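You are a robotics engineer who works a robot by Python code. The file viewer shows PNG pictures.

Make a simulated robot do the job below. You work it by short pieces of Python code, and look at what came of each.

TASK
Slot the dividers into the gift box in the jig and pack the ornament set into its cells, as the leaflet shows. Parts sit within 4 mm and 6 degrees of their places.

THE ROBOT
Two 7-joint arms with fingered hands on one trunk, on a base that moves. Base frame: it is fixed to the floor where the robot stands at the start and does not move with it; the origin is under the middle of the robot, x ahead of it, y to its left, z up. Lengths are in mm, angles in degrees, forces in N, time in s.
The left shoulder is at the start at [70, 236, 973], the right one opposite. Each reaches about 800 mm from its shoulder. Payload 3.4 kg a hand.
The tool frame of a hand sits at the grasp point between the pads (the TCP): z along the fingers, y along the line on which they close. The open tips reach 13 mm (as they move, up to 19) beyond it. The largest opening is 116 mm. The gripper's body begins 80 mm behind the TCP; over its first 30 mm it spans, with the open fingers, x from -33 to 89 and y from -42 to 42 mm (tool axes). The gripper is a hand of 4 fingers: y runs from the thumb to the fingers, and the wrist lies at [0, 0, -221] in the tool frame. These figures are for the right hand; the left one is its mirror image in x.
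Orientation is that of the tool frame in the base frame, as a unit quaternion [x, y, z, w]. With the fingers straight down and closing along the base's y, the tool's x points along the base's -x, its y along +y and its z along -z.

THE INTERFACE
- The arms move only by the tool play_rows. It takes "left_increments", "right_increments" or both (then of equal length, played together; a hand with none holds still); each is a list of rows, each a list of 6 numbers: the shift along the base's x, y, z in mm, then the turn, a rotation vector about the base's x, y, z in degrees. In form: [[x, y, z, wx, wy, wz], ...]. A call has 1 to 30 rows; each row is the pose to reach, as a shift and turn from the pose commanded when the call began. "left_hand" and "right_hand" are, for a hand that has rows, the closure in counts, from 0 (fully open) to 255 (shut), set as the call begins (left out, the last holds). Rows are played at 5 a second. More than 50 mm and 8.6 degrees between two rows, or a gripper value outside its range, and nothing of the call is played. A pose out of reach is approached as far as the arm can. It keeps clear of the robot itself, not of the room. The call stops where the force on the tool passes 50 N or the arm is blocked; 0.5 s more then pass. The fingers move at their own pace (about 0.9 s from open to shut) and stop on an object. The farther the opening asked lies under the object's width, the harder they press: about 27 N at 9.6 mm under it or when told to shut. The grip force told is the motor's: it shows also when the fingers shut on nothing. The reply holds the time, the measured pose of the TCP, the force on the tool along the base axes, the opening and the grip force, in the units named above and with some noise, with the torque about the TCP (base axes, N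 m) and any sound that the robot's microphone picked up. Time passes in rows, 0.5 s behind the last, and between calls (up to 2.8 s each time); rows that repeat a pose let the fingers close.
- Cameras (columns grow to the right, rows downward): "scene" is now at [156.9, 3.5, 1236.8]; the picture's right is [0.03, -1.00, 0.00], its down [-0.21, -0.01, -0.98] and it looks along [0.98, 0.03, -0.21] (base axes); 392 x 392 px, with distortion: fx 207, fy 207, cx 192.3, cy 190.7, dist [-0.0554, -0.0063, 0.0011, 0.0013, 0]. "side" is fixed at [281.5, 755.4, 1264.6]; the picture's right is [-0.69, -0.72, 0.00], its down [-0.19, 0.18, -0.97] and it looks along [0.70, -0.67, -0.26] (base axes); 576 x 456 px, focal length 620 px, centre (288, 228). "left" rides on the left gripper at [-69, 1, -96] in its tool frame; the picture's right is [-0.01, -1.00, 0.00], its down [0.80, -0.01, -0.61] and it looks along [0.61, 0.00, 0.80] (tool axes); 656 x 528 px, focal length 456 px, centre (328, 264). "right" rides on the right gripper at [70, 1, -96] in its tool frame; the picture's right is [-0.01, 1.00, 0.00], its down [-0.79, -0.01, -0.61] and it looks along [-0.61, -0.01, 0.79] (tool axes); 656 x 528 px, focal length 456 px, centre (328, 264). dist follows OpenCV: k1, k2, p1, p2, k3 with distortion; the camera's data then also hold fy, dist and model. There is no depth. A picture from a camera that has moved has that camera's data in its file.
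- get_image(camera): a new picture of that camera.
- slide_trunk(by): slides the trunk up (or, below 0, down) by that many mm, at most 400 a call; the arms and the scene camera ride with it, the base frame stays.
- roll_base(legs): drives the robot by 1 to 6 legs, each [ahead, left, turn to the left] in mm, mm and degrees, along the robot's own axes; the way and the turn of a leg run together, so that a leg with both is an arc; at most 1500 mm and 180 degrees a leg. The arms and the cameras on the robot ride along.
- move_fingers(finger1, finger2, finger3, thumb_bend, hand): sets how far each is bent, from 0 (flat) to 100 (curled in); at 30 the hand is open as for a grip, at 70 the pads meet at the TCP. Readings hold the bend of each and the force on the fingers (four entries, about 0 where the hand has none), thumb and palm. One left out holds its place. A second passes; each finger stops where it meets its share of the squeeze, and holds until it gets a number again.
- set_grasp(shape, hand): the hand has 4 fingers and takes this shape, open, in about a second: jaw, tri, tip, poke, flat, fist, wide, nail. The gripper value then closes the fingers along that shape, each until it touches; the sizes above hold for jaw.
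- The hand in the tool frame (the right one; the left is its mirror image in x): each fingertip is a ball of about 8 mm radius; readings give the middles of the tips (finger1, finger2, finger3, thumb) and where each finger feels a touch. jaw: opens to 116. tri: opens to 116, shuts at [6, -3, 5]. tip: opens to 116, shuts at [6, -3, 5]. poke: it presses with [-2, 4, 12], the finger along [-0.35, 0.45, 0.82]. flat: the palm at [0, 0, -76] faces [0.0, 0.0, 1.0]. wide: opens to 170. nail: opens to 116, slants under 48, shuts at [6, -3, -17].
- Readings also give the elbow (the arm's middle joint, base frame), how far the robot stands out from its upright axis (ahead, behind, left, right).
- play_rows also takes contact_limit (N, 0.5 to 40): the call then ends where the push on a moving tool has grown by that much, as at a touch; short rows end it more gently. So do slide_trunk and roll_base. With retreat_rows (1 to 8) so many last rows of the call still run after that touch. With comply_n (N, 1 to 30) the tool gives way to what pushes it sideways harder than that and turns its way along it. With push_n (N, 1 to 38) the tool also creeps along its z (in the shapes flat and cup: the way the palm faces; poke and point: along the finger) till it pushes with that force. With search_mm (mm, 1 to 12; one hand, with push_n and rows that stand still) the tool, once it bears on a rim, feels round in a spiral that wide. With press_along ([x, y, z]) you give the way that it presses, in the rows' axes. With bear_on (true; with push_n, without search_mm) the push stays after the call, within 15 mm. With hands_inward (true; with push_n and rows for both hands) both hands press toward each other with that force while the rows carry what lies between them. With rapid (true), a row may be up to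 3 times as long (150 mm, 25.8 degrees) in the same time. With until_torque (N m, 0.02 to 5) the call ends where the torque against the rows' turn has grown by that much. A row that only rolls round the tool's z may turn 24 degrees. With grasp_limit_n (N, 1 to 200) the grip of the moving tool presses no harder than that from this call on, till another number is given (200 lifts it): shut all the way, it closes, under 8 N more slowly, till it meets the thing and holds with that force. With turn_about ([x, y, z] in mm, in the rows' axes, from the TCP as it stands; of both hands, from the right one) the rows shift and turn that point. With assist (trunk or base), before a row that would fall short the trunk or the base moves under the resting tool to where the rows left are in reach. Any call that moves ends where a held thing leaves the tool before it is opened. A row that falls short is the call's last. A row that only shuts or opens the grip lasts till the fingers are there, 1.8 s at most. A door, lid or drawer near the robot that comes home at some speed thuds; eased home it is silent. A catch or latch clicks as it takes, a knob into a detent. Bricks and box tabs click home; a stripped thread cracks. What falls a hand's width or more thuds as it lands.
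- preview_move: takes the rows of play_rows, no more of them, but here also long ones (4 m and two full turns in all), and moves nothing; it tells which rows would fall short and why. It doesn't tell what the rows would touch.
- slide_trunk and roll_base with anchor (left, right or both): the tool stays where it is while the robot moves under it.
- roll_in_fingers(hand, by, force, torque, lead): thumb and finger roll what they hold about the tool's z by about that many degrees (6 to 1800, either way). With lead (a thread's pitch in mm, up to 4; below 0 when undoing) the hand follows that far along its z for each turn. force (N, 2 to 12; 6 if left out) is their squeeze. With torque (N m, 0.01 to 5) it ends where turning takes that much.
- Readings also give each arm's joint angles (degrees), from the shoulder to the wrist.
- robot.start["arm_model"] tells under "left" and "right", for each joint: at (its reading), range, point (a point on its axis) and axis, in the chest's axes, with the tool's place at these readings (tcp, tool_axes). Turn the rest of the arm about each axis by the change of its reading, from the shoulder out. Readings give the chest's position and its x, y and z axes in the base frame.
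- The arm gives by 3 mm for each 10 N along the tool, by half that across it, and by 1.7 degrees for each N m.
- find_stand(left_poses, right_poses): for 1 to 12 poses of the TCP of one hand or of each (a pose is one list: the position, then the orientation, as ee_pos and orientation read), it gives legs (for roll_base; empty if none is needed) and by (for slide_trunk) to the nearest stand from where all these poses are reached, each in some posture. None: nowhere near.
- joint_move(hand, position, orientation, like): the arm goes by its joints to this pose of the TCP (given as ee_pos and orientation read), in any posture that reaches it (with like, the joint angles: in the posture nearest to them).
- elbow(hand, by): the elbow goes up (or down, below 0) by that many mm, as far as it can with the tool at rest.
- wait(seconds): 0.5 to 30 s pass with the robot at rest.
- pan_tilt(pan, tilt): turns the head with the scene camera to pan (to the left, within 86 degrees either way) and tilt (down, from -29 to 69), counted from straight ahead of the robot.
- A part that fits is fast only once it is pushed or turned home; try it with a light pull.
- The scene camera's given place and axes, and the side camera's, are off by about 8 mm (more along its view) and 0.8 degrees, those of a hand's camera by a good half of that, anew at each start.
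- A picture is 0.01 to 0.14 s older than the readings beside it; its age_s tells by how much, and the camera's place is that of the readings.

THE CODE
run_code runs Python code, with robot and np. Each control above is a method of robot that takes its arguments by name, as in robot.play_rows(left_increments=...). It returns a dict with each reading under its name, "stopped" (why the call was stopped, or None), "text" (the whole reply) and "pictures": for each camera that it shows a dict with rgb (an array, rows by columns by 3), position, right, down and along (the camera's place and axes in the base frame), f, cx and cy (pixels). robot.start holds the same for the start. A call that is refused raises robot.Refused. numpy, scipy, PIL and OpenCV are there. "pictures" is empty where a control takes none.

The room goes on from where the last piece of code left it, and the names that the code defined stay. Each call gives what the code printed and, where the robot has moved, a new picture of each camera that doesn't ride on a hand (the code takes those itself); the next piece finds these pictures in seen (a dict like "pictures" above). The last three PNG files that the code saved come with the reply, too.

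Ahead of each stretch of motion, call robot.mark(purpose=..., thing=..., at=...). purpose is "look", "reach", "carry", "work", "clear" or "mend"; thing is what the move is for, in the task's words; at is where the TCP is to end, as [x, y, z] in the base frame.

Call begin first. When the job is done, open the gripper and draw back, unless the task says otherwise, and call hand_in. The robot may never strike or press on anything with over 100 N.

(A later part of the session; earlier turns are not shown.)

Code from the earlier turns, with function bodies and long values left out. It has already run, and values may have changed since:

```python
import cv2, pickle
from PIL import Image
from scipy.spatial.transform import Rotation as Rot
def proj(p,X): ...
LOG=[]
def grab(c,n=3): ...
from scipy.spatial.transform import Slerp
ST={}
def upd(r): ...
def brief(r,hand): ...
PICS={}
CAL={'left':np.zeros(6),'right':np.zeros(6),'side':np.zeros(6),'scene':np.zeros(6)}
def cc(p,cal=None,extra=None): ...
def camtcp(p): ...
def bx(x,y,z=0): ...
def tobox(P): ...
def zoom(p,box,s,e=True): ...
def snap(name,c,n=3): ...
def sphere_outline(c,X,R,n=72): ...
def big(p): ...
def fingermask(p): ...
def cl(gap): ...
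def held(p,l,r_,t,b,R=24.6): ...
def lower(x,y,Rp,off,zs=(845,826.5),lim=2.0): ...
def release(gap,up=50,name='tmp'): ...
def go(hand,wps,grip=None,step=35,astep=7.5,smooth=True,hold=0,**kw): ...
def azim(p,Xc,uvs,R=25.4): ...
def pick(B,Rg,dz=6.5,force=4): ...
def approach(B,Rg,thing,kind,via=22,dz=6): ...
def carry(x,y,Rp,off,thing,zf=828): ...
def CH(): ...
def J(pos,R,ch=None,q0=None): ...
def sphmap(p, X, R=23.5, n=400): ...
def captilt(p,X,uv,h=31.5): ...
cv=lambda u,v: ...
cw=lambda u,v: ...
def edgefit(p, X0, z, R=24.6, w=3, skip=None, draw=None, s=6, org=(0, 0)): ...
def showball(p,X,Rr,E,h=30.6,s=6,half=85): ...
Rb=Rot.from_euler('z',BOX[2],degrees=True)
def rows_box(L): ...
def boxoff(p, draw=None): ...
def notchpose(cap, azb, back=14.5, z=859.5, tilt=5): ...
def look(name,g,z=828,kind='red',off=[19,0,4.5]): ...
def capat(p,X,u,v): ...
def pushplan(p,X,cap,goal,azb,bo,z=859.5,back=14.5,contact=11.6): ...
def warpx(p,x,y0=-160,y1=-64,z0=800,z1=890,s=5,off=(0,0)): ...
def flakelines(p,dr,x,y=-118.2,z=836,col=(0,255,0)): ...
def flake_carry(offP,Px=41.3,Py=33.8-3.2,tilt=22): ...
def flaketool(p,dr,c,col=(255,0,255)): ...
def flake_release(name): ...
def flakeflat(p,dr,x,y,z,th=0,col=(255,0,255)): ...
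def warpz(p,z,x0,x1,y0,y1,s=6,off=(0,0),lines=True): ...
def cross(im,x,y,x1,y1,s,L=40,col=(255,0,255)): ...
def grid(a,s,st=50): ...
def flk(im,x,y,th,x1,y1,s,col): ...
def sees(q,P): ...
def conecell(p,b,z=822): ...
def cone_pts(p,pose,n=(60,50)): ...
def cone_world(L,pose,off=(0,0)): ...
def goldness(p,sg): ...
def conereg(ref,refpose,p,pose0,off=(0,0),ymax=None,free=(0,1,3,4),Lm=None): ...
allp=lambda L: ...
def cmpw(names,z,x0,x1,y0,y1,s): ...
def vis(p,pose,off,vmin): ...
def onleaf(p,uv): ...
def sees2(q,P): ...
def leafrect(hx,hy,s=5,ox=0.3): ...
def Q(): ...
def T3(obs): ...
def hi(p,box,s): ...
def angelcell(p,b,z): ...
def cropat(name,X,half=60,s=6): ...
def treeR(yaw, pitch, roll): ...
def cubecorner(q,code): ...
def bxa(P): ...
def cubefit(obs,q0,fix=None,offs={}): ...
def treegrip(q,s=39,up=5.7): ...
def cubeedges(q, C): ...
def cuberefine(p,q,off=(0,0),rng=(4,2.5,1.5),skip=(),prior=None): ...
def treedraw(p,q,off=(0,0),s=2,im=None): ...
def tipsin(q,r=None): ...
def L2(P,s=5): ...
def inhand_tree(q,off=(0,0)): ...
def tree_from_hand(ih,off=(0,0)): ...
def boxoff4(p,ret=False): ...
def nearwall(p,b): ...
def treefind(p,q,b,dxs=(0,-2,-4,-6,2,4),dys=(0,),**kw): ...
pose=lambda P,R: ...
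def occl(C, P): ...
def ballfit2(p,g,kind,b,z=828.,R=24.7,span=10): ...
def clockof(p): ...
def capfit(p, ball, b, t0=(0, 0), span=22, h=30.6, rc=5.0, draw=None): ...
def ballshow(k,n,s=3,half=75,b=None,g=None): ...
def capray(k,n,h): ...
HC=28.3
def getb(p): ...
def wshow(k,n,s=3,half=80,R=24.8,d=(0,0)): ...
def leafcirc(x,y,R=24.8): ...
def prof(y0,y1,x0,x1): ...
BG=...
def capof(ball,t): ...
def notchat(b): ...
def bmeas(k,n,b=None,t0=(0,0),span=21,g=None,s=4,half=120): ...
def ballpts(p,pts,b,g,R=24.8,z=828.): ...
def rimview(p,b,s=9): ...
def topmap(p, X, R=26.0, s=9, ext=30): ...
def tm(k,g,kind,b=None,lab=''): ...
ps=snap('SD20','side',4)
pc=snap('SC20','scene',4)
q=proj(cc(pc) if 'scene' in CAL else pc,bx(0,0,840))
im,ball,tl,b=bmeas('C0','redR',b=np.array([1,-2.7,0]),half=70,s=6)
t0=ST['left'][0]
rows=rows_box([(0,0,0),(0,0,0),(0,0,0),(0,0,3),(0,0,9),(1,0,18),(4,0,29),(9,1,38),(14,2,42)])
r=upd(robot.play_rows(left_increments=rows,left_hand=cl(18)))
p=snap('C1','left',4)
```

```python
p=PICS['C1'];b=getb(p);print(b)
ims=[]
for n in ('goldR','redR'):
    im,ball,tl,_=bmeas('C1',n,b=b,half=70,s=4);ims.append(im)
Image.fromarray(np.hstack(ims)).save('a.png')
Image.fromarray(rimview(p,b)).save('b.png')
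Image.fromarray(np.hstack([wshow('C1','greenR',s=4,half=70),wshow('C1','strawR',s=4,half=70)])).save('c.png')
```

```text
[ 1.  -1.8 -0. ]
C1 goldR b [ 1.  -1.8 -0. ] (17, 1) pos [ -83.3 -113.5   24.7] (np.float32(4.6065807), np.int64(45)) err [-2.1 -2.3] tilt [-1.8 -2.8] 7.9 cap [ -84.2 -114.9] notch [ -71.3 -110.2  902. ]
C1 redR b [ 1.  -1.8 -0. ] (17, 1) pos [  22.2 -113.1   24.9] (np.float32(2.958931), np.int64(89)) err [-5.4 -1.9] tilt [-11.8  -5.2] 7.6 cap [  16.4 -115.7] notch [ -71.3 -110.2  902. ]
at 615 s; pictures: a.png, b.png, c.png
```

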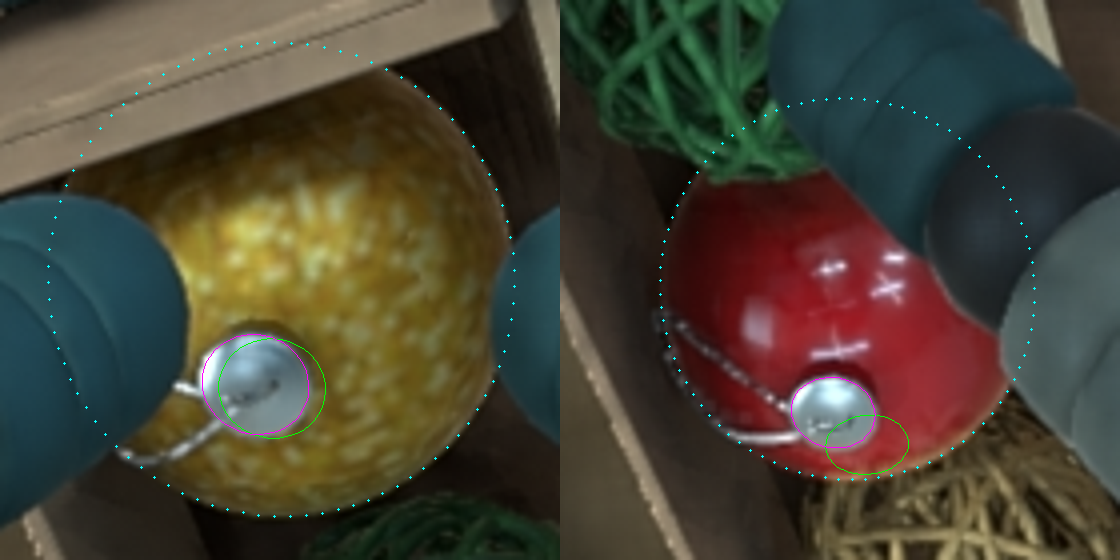

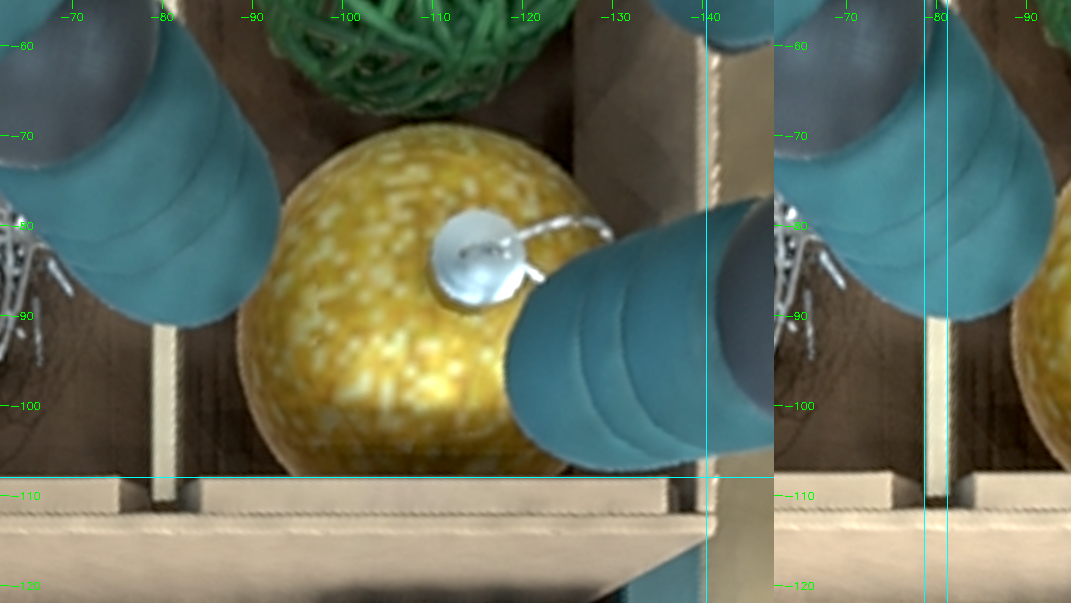

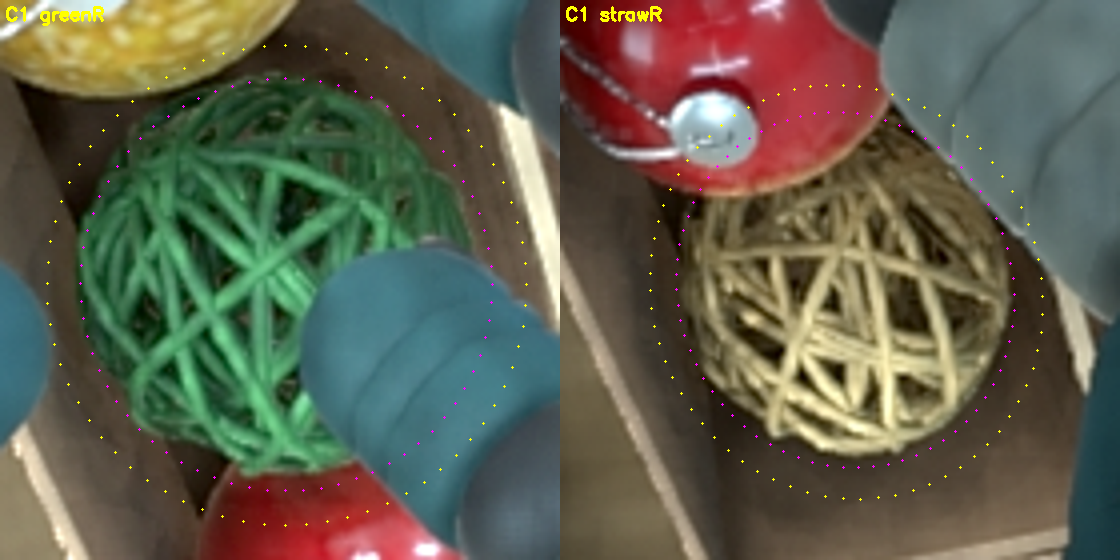

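```python
ps=snap('SD21','side',6)
print(CAL.keys())
c=cc(ps) if 'side' in CAL else ps
ims=[]
for n in('goldL','redL','redR','goldR'):
    g=BG[n][0];X=bx(g[0]+1,g[1]-2,828);q=proj(c,X);x0,y0=int(q[0]-24),int(q[1]-28);s=10
    im=np.array(zoom(ps,(x0,y0,x0+48,y0+48),s,True)).copy()
    for e in sphere_outline(c,X,24.8,60):cv2.circle(im,tuple(map(int,(e-[x0,y0]+.5)*s)),1,(0,255,255),-1)
    for d,col in(((0,0),(0,255,0)),((5,0),(255,0,255)),((0,5),(255,255,0))):
        e=proj(c,bx(g[0]+1+d[0],g[1]-2+d[1],828+HC));cv2.circle(im,tuple(map(int,(e-[x0,y0]+.5)*s)),3,col,-1)
    ims.append(im)
Image.fromarray(np.vstack([np.hstack(ims[:2]),np.hstack(ims[2:])])).save('a.png')
```

```text
dict_keys(['left', 'right', 'side', 'scene'])
at 615 s; pictures: a.png
```

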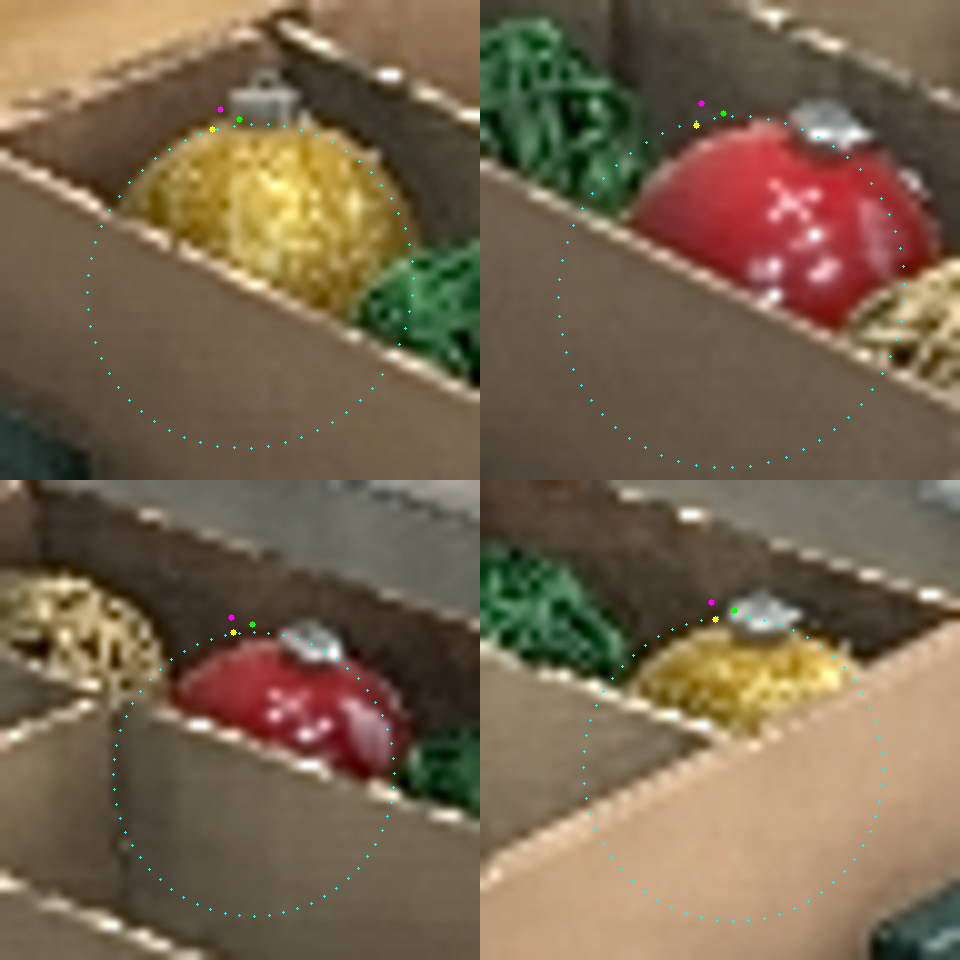

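```python
P,Rn,d=notchpose(np.array([-84.2,-114.9])+[1,-2.2],47,back=13.3,z=869,tilt=6)
robot.mark(purpose='mend',thing='right gold bauble',at=[float(v) for v in P])
t,R=ST['left']
Rm=Slerp([0,1],Rot.concatenate([R,Rn]))(0.8)
r=go('left',[(P+[3,3,24],Rm),(P,Rn,10)],grip=254,astep=8,grasp_limit_n=20,hold=1)
print(r['left_fingertips'])
p=snap('C2','left',4);print(boxoff(p));b=getb(p);print(notchat(b))
Image.fromarray(big(p)).save('a.png');Image.fromarray(rimview(p,b)).save('b.png')
```

```text
t 619.2 stop None pos [937.7, 76.7, 872.9] yaw 51.99 z [0.058, 0.082, -0.995] F [0.0, 0.1, 0.8] M [0.02, -0.02, 0.01] gap 0.0 gf 20.2 q [27.1, 114.5, -77.2, 138.4, -121.3, 44.8, 20.1]
    ["left joints allow a turn about the tool's z of: [260.0, -160.0]"]
[[-18.4, 4.8, 4.5], [18.8, 4.9, 4.0], [19.1, -5.6, 3.7], [-18.8, -3.7, 4.9]]
(array([ 0. , -1.4, -0.1]), 10, 0)
[ -92.6 -122.9  867.8]
at 619 s; pictures: scene, side, a.png, b.png
```

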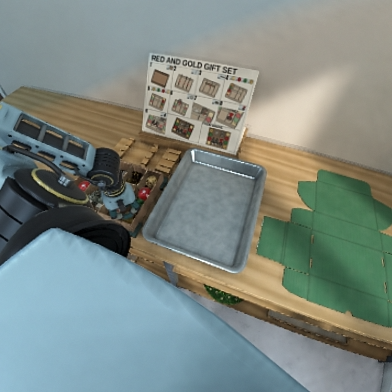

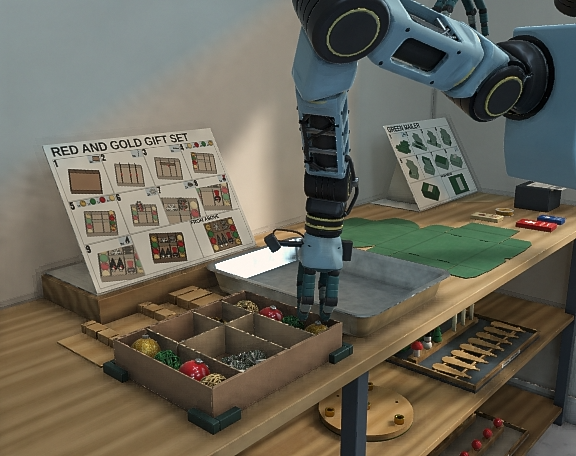

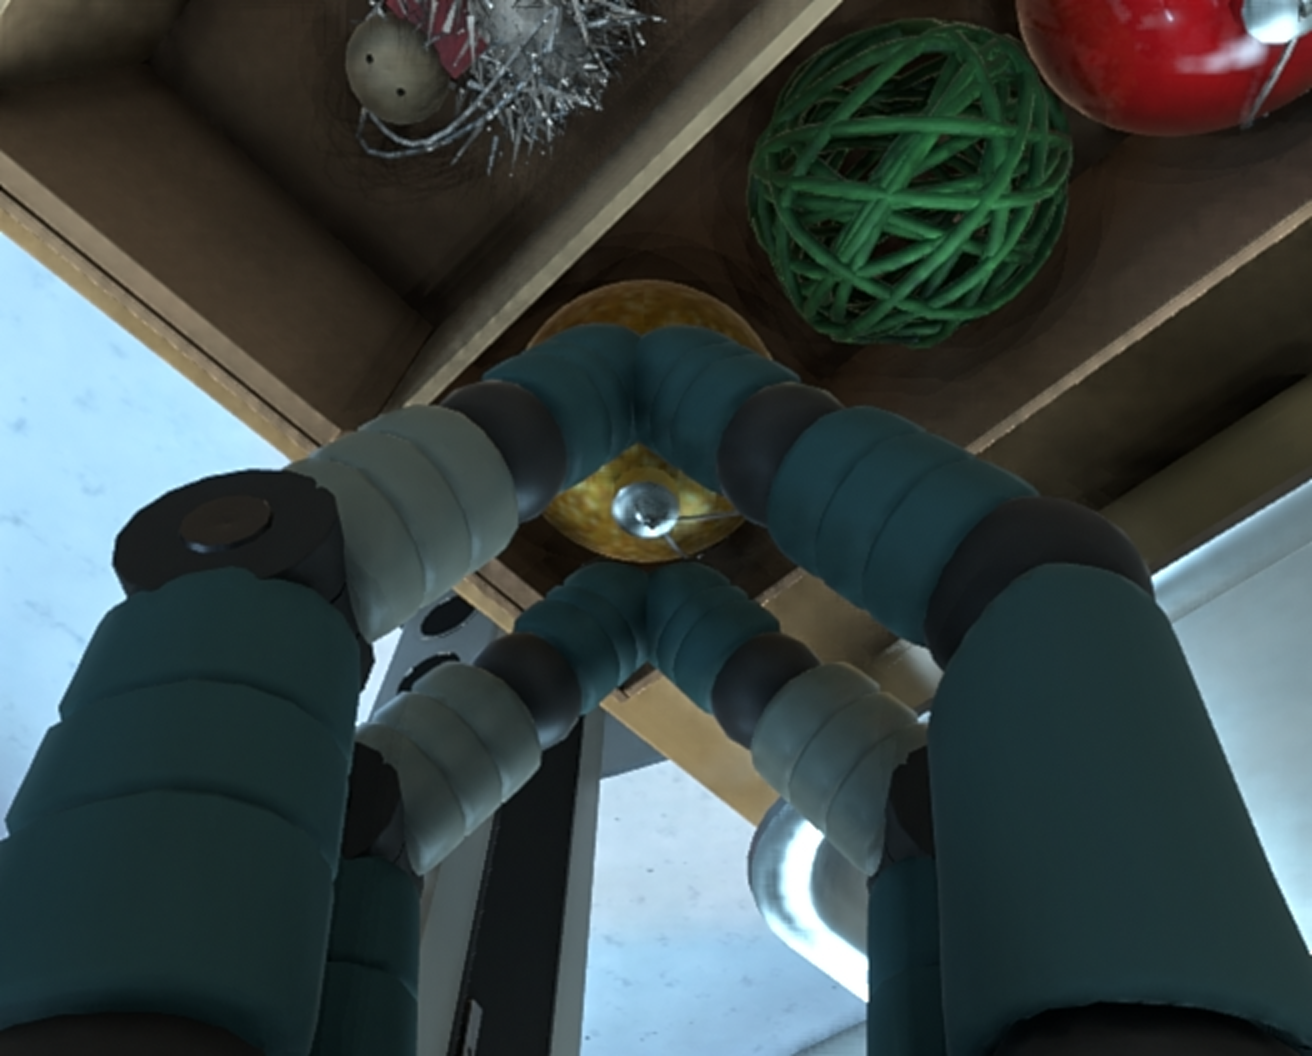

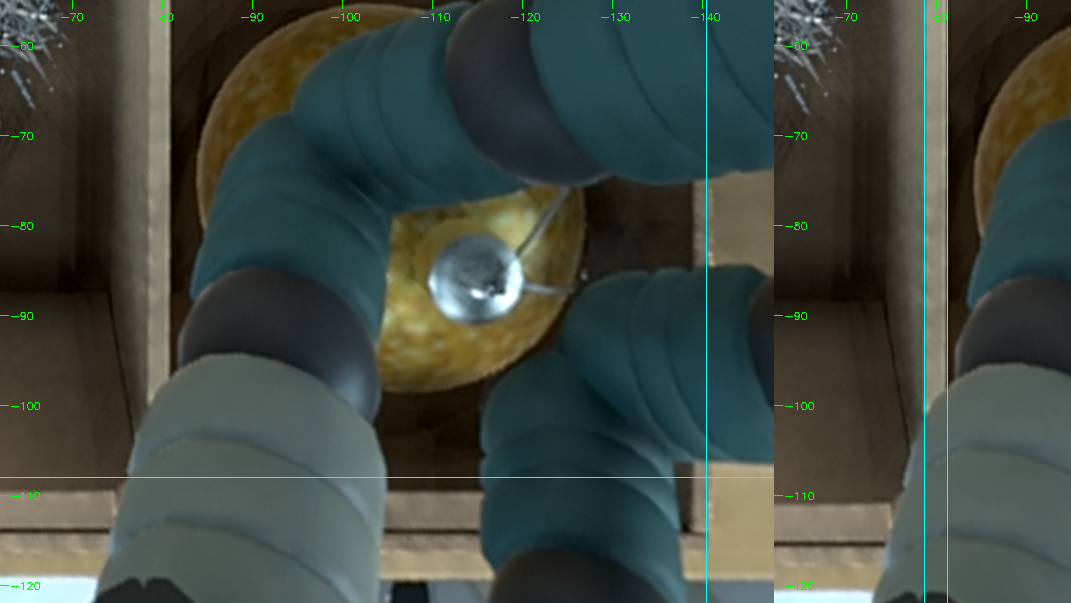

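```python
im,ball,tl,b=bmeas('C2','goldR',b=b,t0=(-2,-2),span=8,g=(-83.5,-113),half=90)
d=np.array([np.cos(np.radians(47)),np.sin(np.radians(47))])
S=[(*(d*-0.6),-3),(*(d*-0.8),-5.5),(*(d*-0.6),-7.2),(*(d*0.6),-7.3),(*(d*1.6),-7.3),(*(d*2.4),-7.3),(*(d*2.4),-7.3)]
r=upd(robot.play_rows(left_increments=rows_box(S),contact_limit=1.8));brief(r,'left')
p=snap('C3','left',4);b=getb(p)
im2,ball,tl,b=bmeas('C3','goldR',b=b,t0=(0,0),span=8,g=(-83,-112.5),half=90)
Image.fromarray(np.hstack([im,im2])).save('a.png');Image.fromarray(rimview(p,b)).save('b.png')
```

```text
C2 goldR b [ 1.  -1.4 -0.1] (10, 0) pos [ -84.7 -113.    24.7] (np.float32(3.7200894), np.int64(63)) err [-3.5 -1.8] tilt [-1.8 -2.8] 7.8 cap [ -85.5 -114.3] notch [ -92.6 -122.9  867.8]
t 620.9 stop None pos [939.6, 79.3, 866.7] yaw 51.99 z [0.058, 0.082, -0.995] F [0.4, 0.1, 0.7] M [-0.04, -0.03, 0.03] gap 0.0 gf 19.8 q [26.7, 113.1, -77.7, 137.2, -122.6, 44.5, 20.9]
    ["left joints allow a turn about the tool's z of: [260.0, -160.0]"]
C3 goldR b [ 1.  -1.  -0.1] (10, 0) pos [ -81.9 -113.    24.3] (np.float32(2.448521), np.int64(53)) err [-0.7 -1.8] tilt [-1.8 -0.8] 6.8 cap [ -82.7 -113.3] notch [ -90.1 -121.6  861.6]
at 621 s; pictures: scene, side, a.png, b.png
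```

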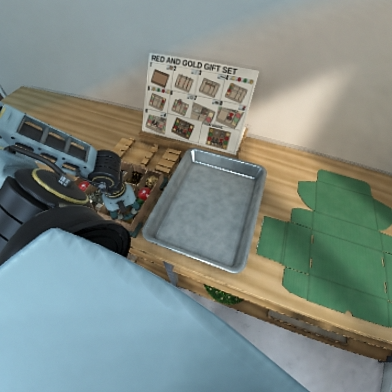

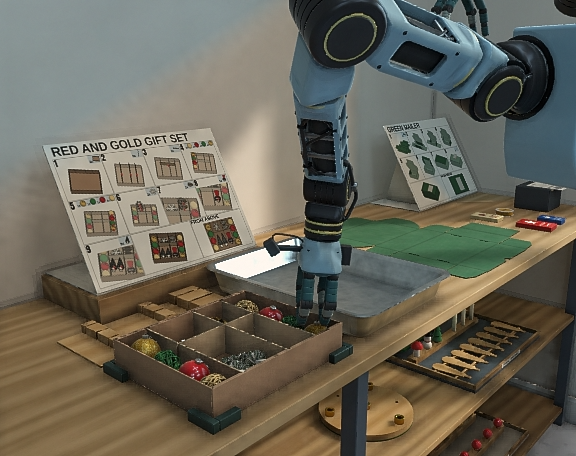

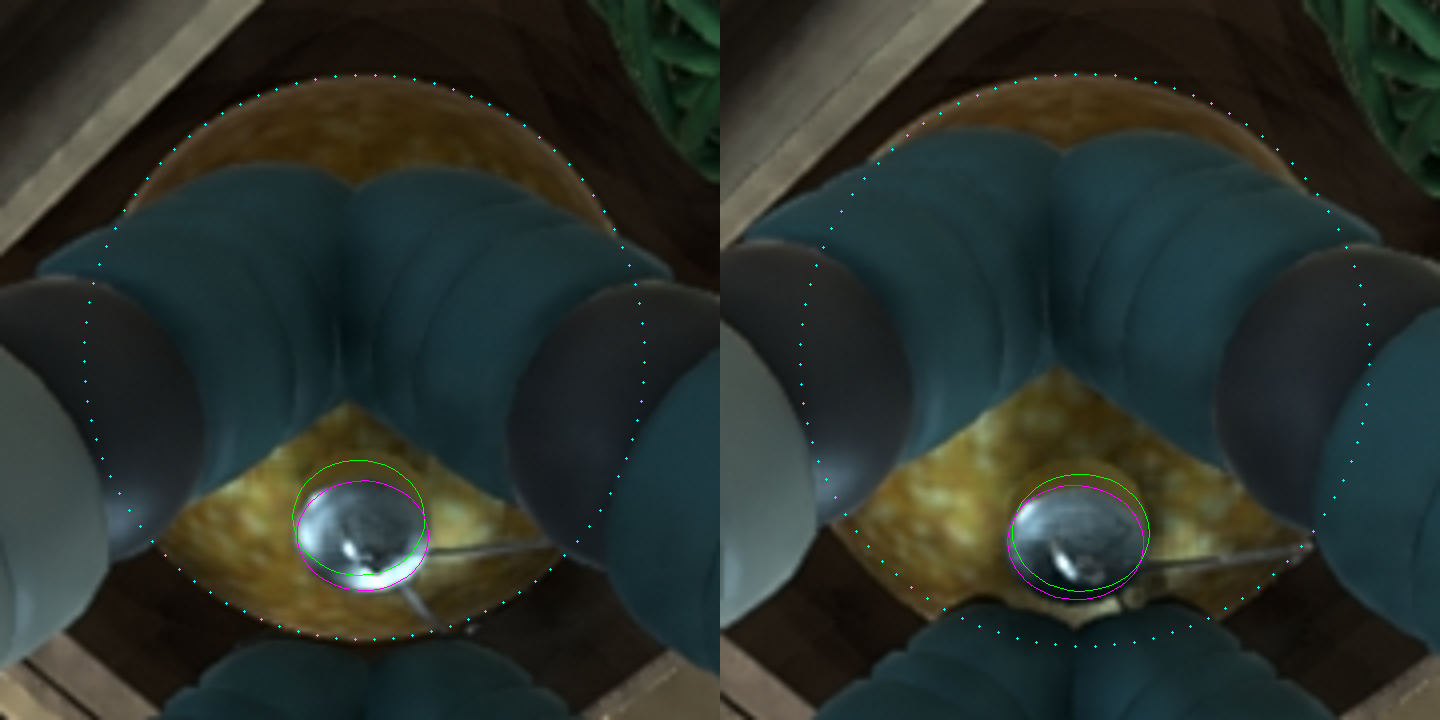

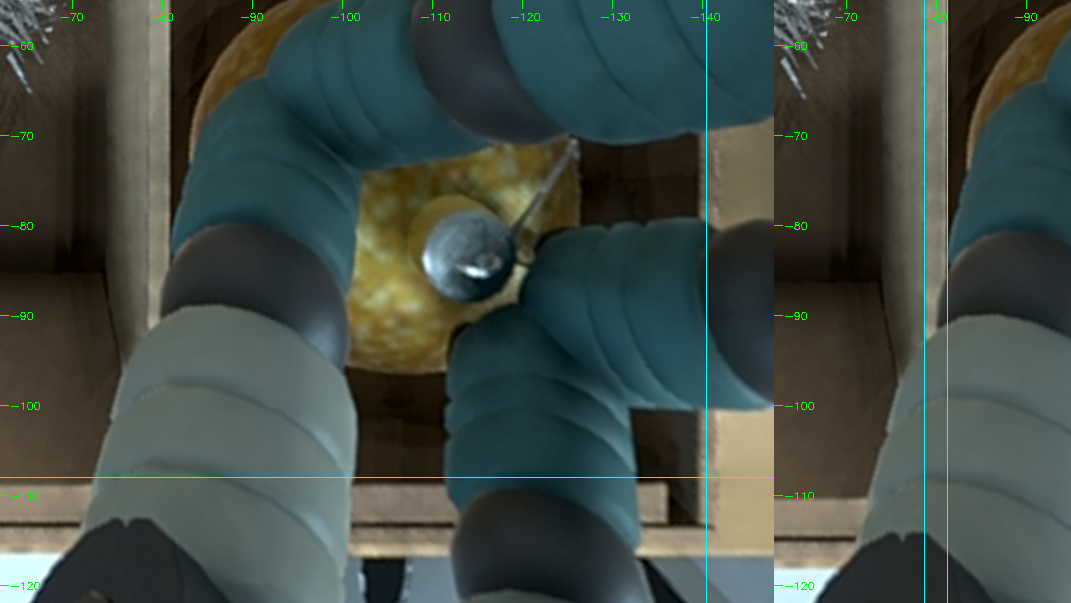

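```python
S=[(0.5,0.9,-0.3),(1.1,1.9,-0.5),(1.1,1.9,-0.5)]
r=upd(robot.play_rows(left_increments=rows_box(S),contact_limit=1.8));brief(r,'left')
p=snap('C4','left',4);b=getb(p)
im2,ball,tl,b=bmeas('C4','goldR',b=b,t0=(0,0),span=8,g=(-82.5,-112),half=90)
Image.fromarray(im2).save('a.png');Image.fromarray(rimview(p,b)).save('b.png')
```

```text
t 621.7 stop None pos [940.4, 81.0, 866.6] yaw 51.99 z [0.058, 0.082, -0.995] F [0.0, 0.1, -0.2] M [0.03, 0.0, 0.01] gap 0.0 gf 20.0 q [26.6, 113.1, -77.6, 136.6, -122.0, 44.2, 20.1]
    ["left joints allow a turn about the tool's z of: [260.0, -160.0]"]
C4 goldR b [ 1. -1. -0.] (9, 0) pos [ -81.8 -111.5   24.8] (np.float32(2.5657675), np.int64(46)) err [-0.6 -0.3] tilt [2.2 1.2] 7.7 cap [ -80.7 -110.9] notch [ -88.5 -119.6  860.2]
at 622 s; pictures: scene, side, a.png, b.png
```

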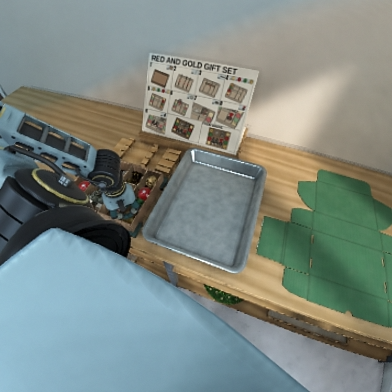

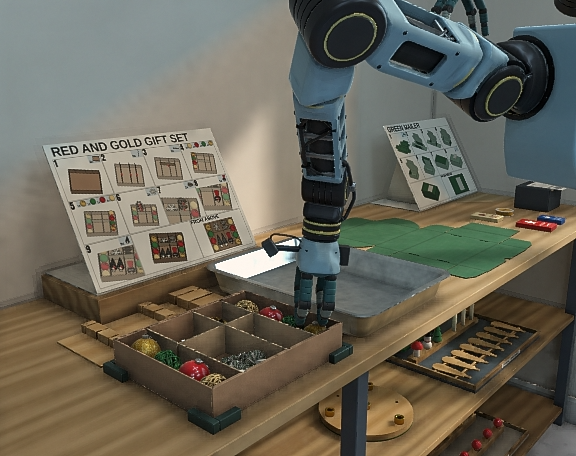

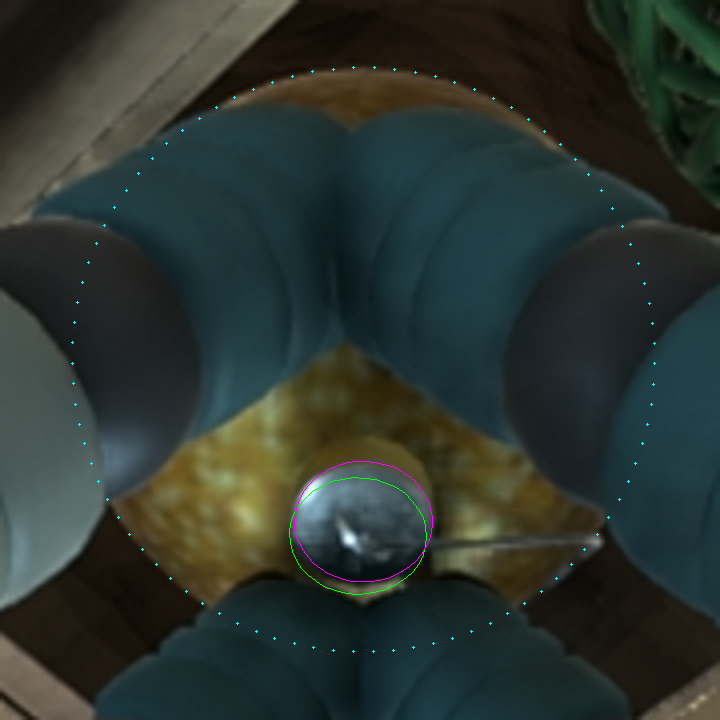

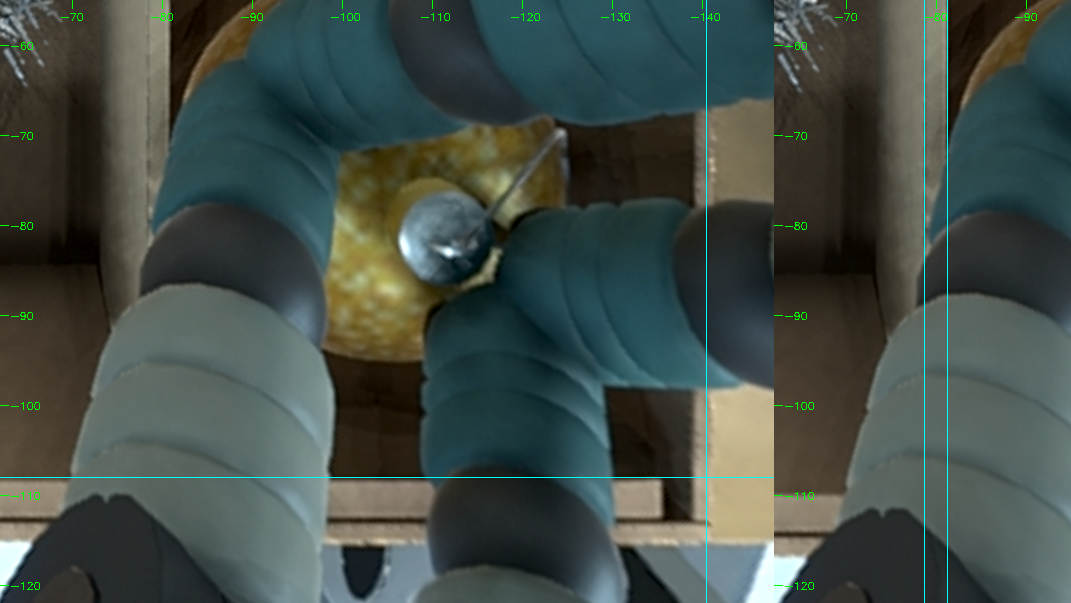

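```python
P,Rn,d=notchpose(np.array([16.4,-115.7])+[1,-1.8],25,back=14,z=869,tilt=6)
robot.mark(purpose='mend',thing='right red bauble',at=[float(v) for v in P])
t,R=ST['left'];dd=Rb.apply([0.68,0.73,0])
r=go('left',[(t-1.8*dd+[0,0,1],R,2),(t-2.2*dd+[0,0,9],R,8),(t+[6,1,21],R,14),(P+[-12,-1,14],Rn,28),(P,Rn,10)],hold=1)
p=snap('C5','left',4);b=getb(p)
im2,ball,tl,b=bmeas('C5','redR',b=b,t0=(-11,-5),span=8,g=(22.2,-113),half=90)
Image.fromarray(im2).save('a.png');Image.fromarray(big(p)).save('b.png')
```

```text
t 624.0 stop None pos [1036.7, 78.1, 878.0] yaw 30.19 z [0.089, 0.053, -0.995] F [0.2, 0.9, 0.3] M [0.02, 0.0, 0.01] gap 0.0 gf 20.1 q [26.6, 103.1, -63.3, 122.2, -107.0, 51.6, -14.7]
    ["left joints allow a turn about the tool's z of: [160.0, -190.0]"]
C5 redR b [-0.4 -1.7 -0.1] (11, 9) pos [  23.3 -113.2   24.8] (np.float32(4.1655946), np.int64(91)) err [-4.3 -2. ] tilt [-13.5  -6. ] 8.4 cap [  16.7 -116.2] notch [   3.9 -124.6  872.8]
at 624 s; pictures: scene, side, a.png, b.png
```

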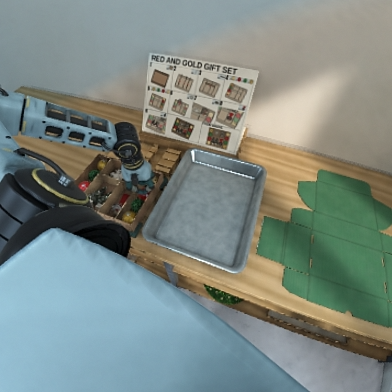

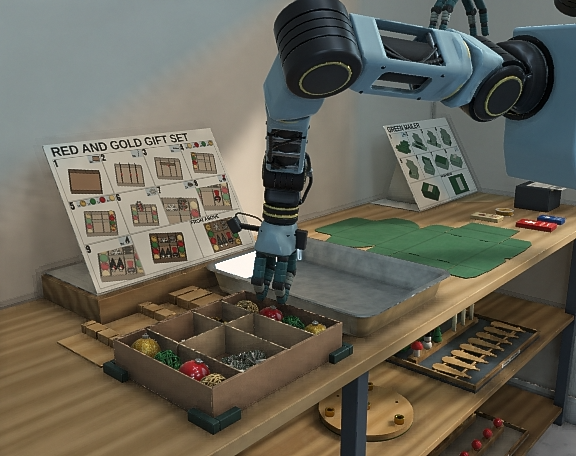

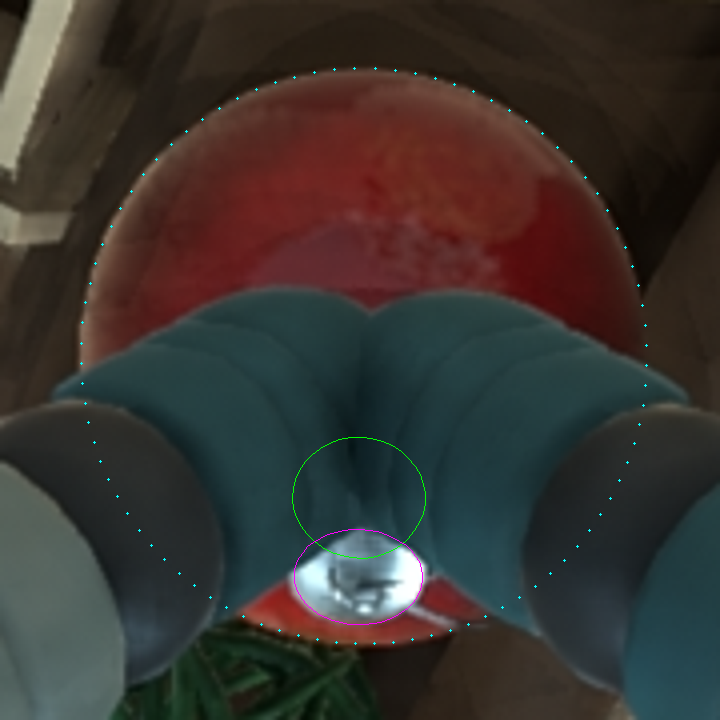

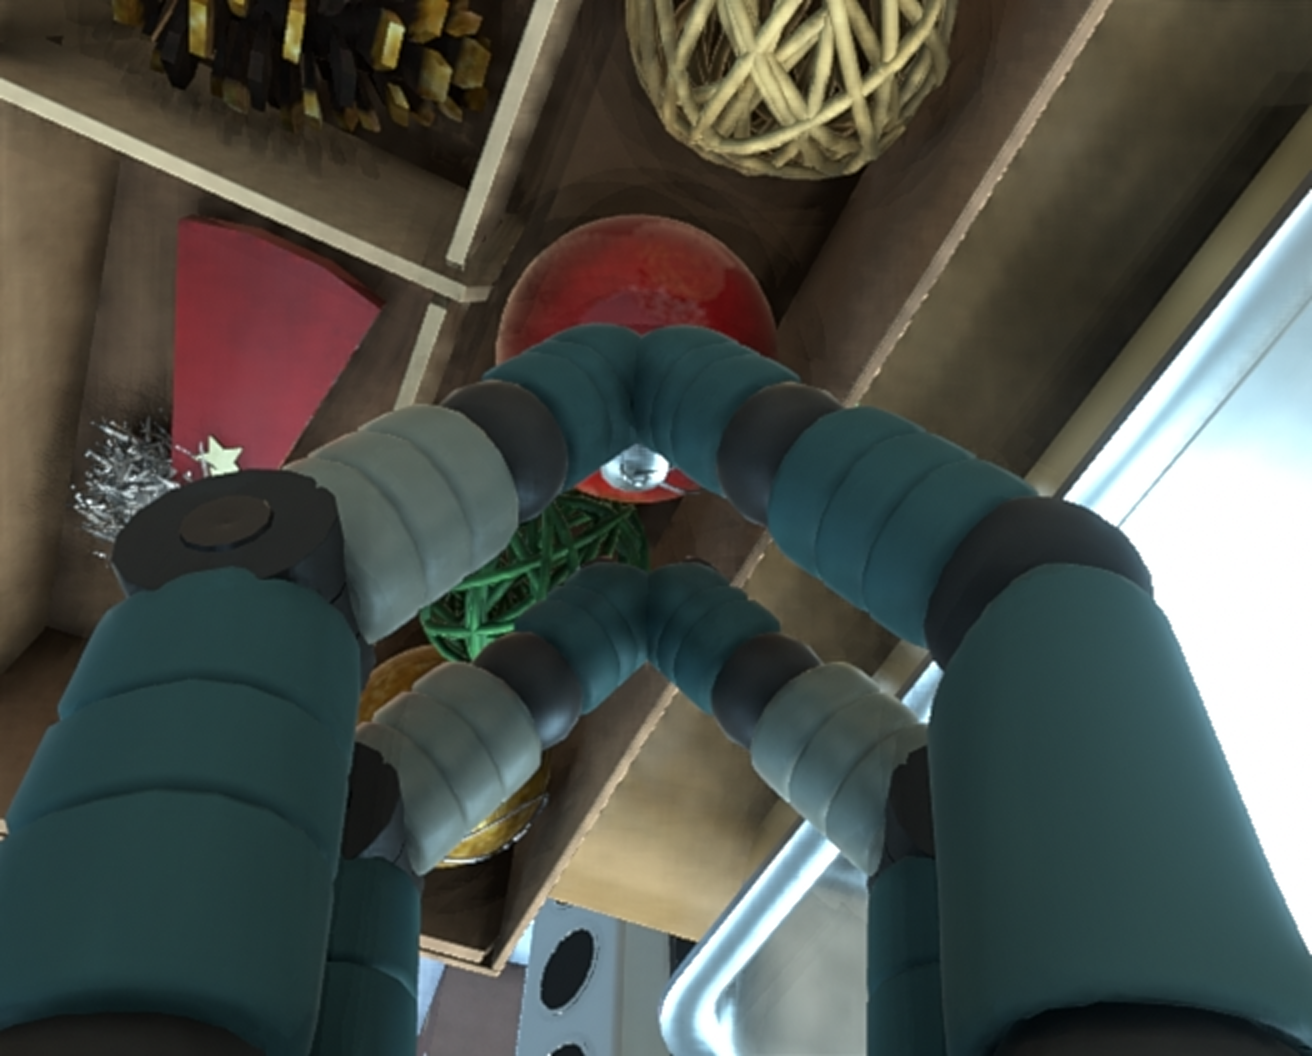

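```python
p=grab('left',4);t,R=camtcp(p);print(t,ST['r']['left_ee_pos'],P, tobox(t+R.apply([19,0,4.2])))
```

```text
[1037.1   77.9  879.1] [1036.7, 78.1, 878.0] [1038.    80.6  875.5] [   3.5 -126.1  872.9]
at 624 s; pictures: none, as the robot has not moved
```

```python
d=np.array([np.cos(np.radians(24)),np.sin(np.radians(24))]);o=np.array([0.1,2.3])
S=[(*o,-4),(*o,-9),(*o,-12),(*o,-13)]+[(*(o+d*s),-13+0.06*s) for s in (1.5,3,4.5,6,7.5,9,10,10)]
r=upd(robot.play_rows(left_increments=rows_box(S),contact_limit=1.8));brief(r,'left')
p=snap('C6','left',4);b=getb(p)
im2,ball,tl,b=bmeas('C6','redR',b=b,t0=(-4,-2),span=10,g=(26.2,-112),half=90)
Image.fromarray(im2).save('a.png');Image.fromarray(big(p)).save('b.png')
```

```text
t 626.6 stop None pos [1044.9, 86.8, 863.9] yaw 30.19 z [0.09, 0.051, -0.995] F [0.2, -0.2, 0.2] M [0.01, 0.0, 0.02] gap 0.0 gf 19.2 q [25.9, 100.5, -63.4, 118.1, -107.1, 50.9, -16.7]
    ["left joints allow a turn about the tool's z of: [150.0, -190.0]"]
C6 redR b [-1.2 -1.2 -0.1] (6, 9) pos [  27.7 -110.5   24.5] (np.float32(3.9889119), np.int64(63)) err [0.1 0.7] tilt [-2.2 -0.5] 9.6 cap [  26.6 -110.8] notch [  13.3 -117.1  857.8]
at 627 s; pictures: scene, side, a.png, b.png
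```

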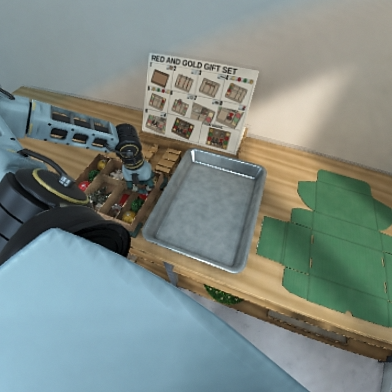

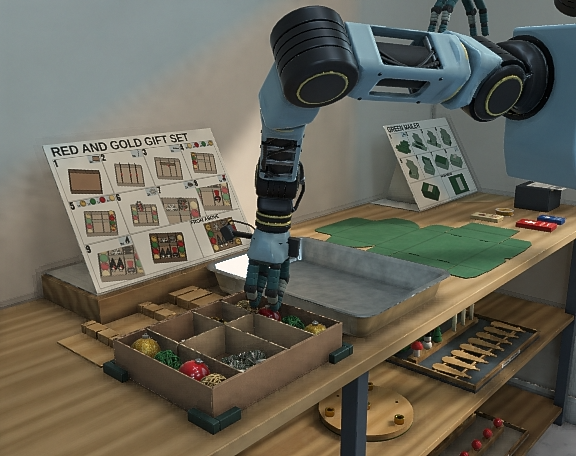

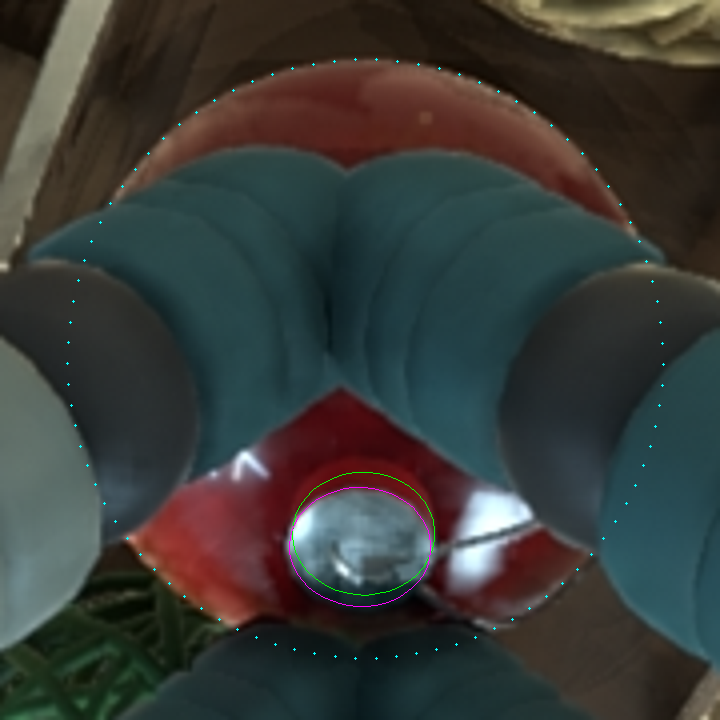

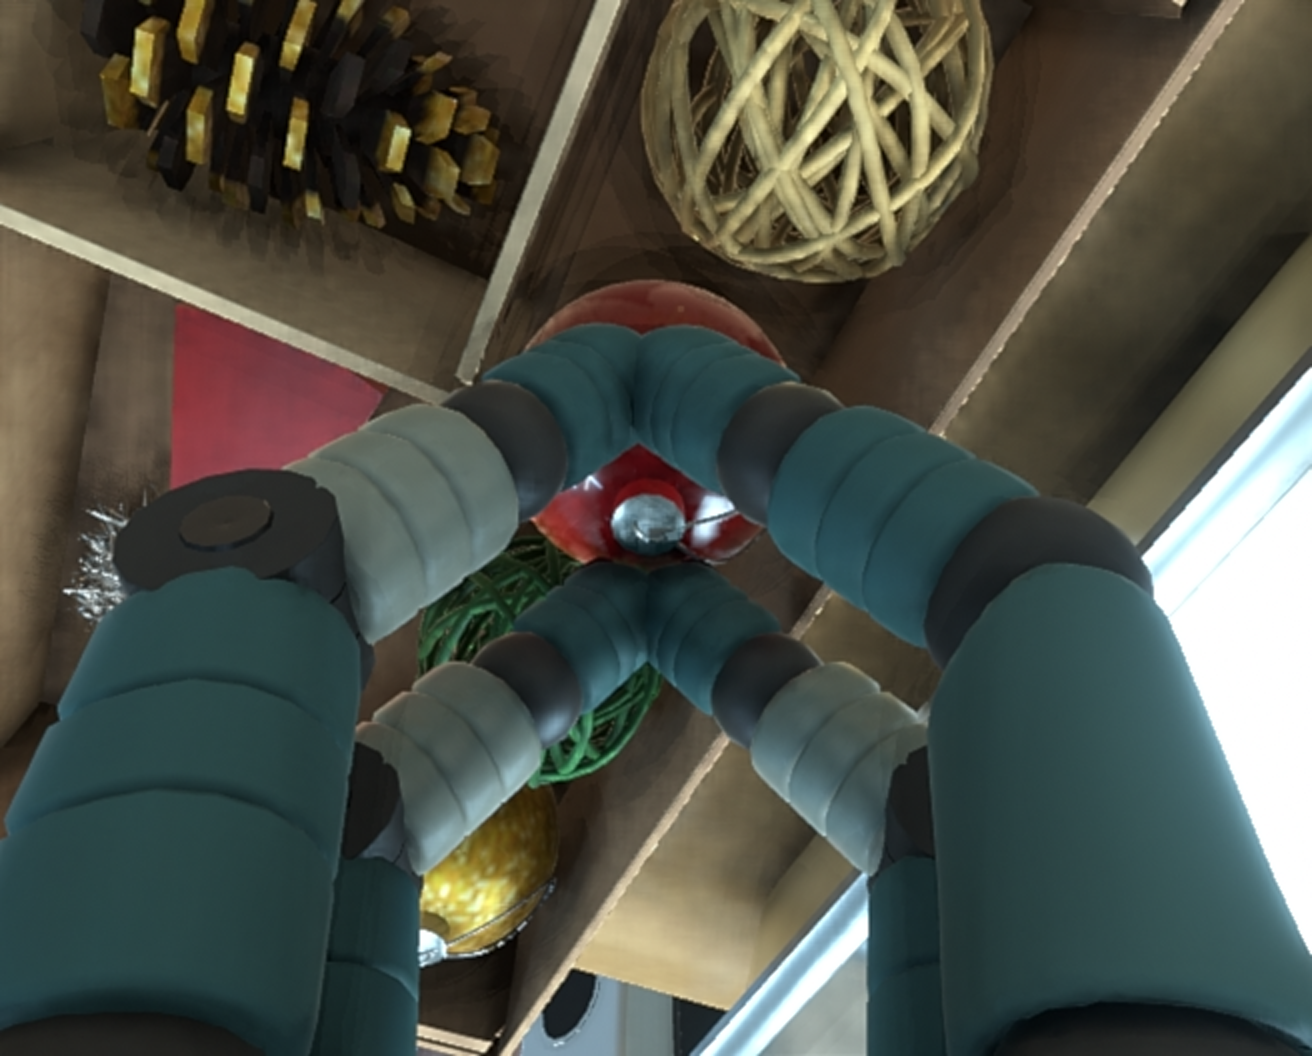

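```python
P,Rn,d=notchpose(np.array([-40,104.])+[0.5,-1.8],32,back=14.5,z=872,tilt=6)
robot.mark(purpose='mend',thing='left red bauble',at=[float(v) for v in P])
t,R=ST['left'];dd=Rb.apply([0.91,0.41,0])
r=go('left',[(t-1.6*dd+[0,0,2.5],R,3),(t-2.2*dd+[0,0,12],R,8),(t+[-4,4,28],R,15),(P+[6,-22,14],Rn,35),(P,Rn,14)],hold=2)
p=snap('C7','left',4);b=getb(p)
im2,ball,tl,b=bmeas('C7','redL',b=b,t0=(-13,-7),span=12,g=(-33,109),half=90)
Image.fromarray(im2).save('a.png');Image.fromarray(big(p)).save('b.png')
```

```text
t 629.5 stop None pos [963.5, 296.0, 879.3] yaw 36.92 z [0.085, 0.06, -0.995] F [0.7, -0.5, -0.5] M [0.01, -0.01, 0.02] gap 0.0 gf 20.1 q [35.1, 117.9, -90.2, 98.8, -68.4, 33.3, -66.4]
    ["left joints allow a turn about the tool's z of: [110.0, -340.0]"]
C7 redL b [ 0.5 -1.9 -0.1] (12, 7) pos [-31.9 107.3  24.8] (np.float32(3.854199), np.int64(89)) err [-5.1 -4.9] tilt [-12.2 -13.5] 7.2 cap [-37.9 100.7] notch [-49.9  96.2 873.4]
at 630 s; pictures: scene, side, a.png, b.png
```

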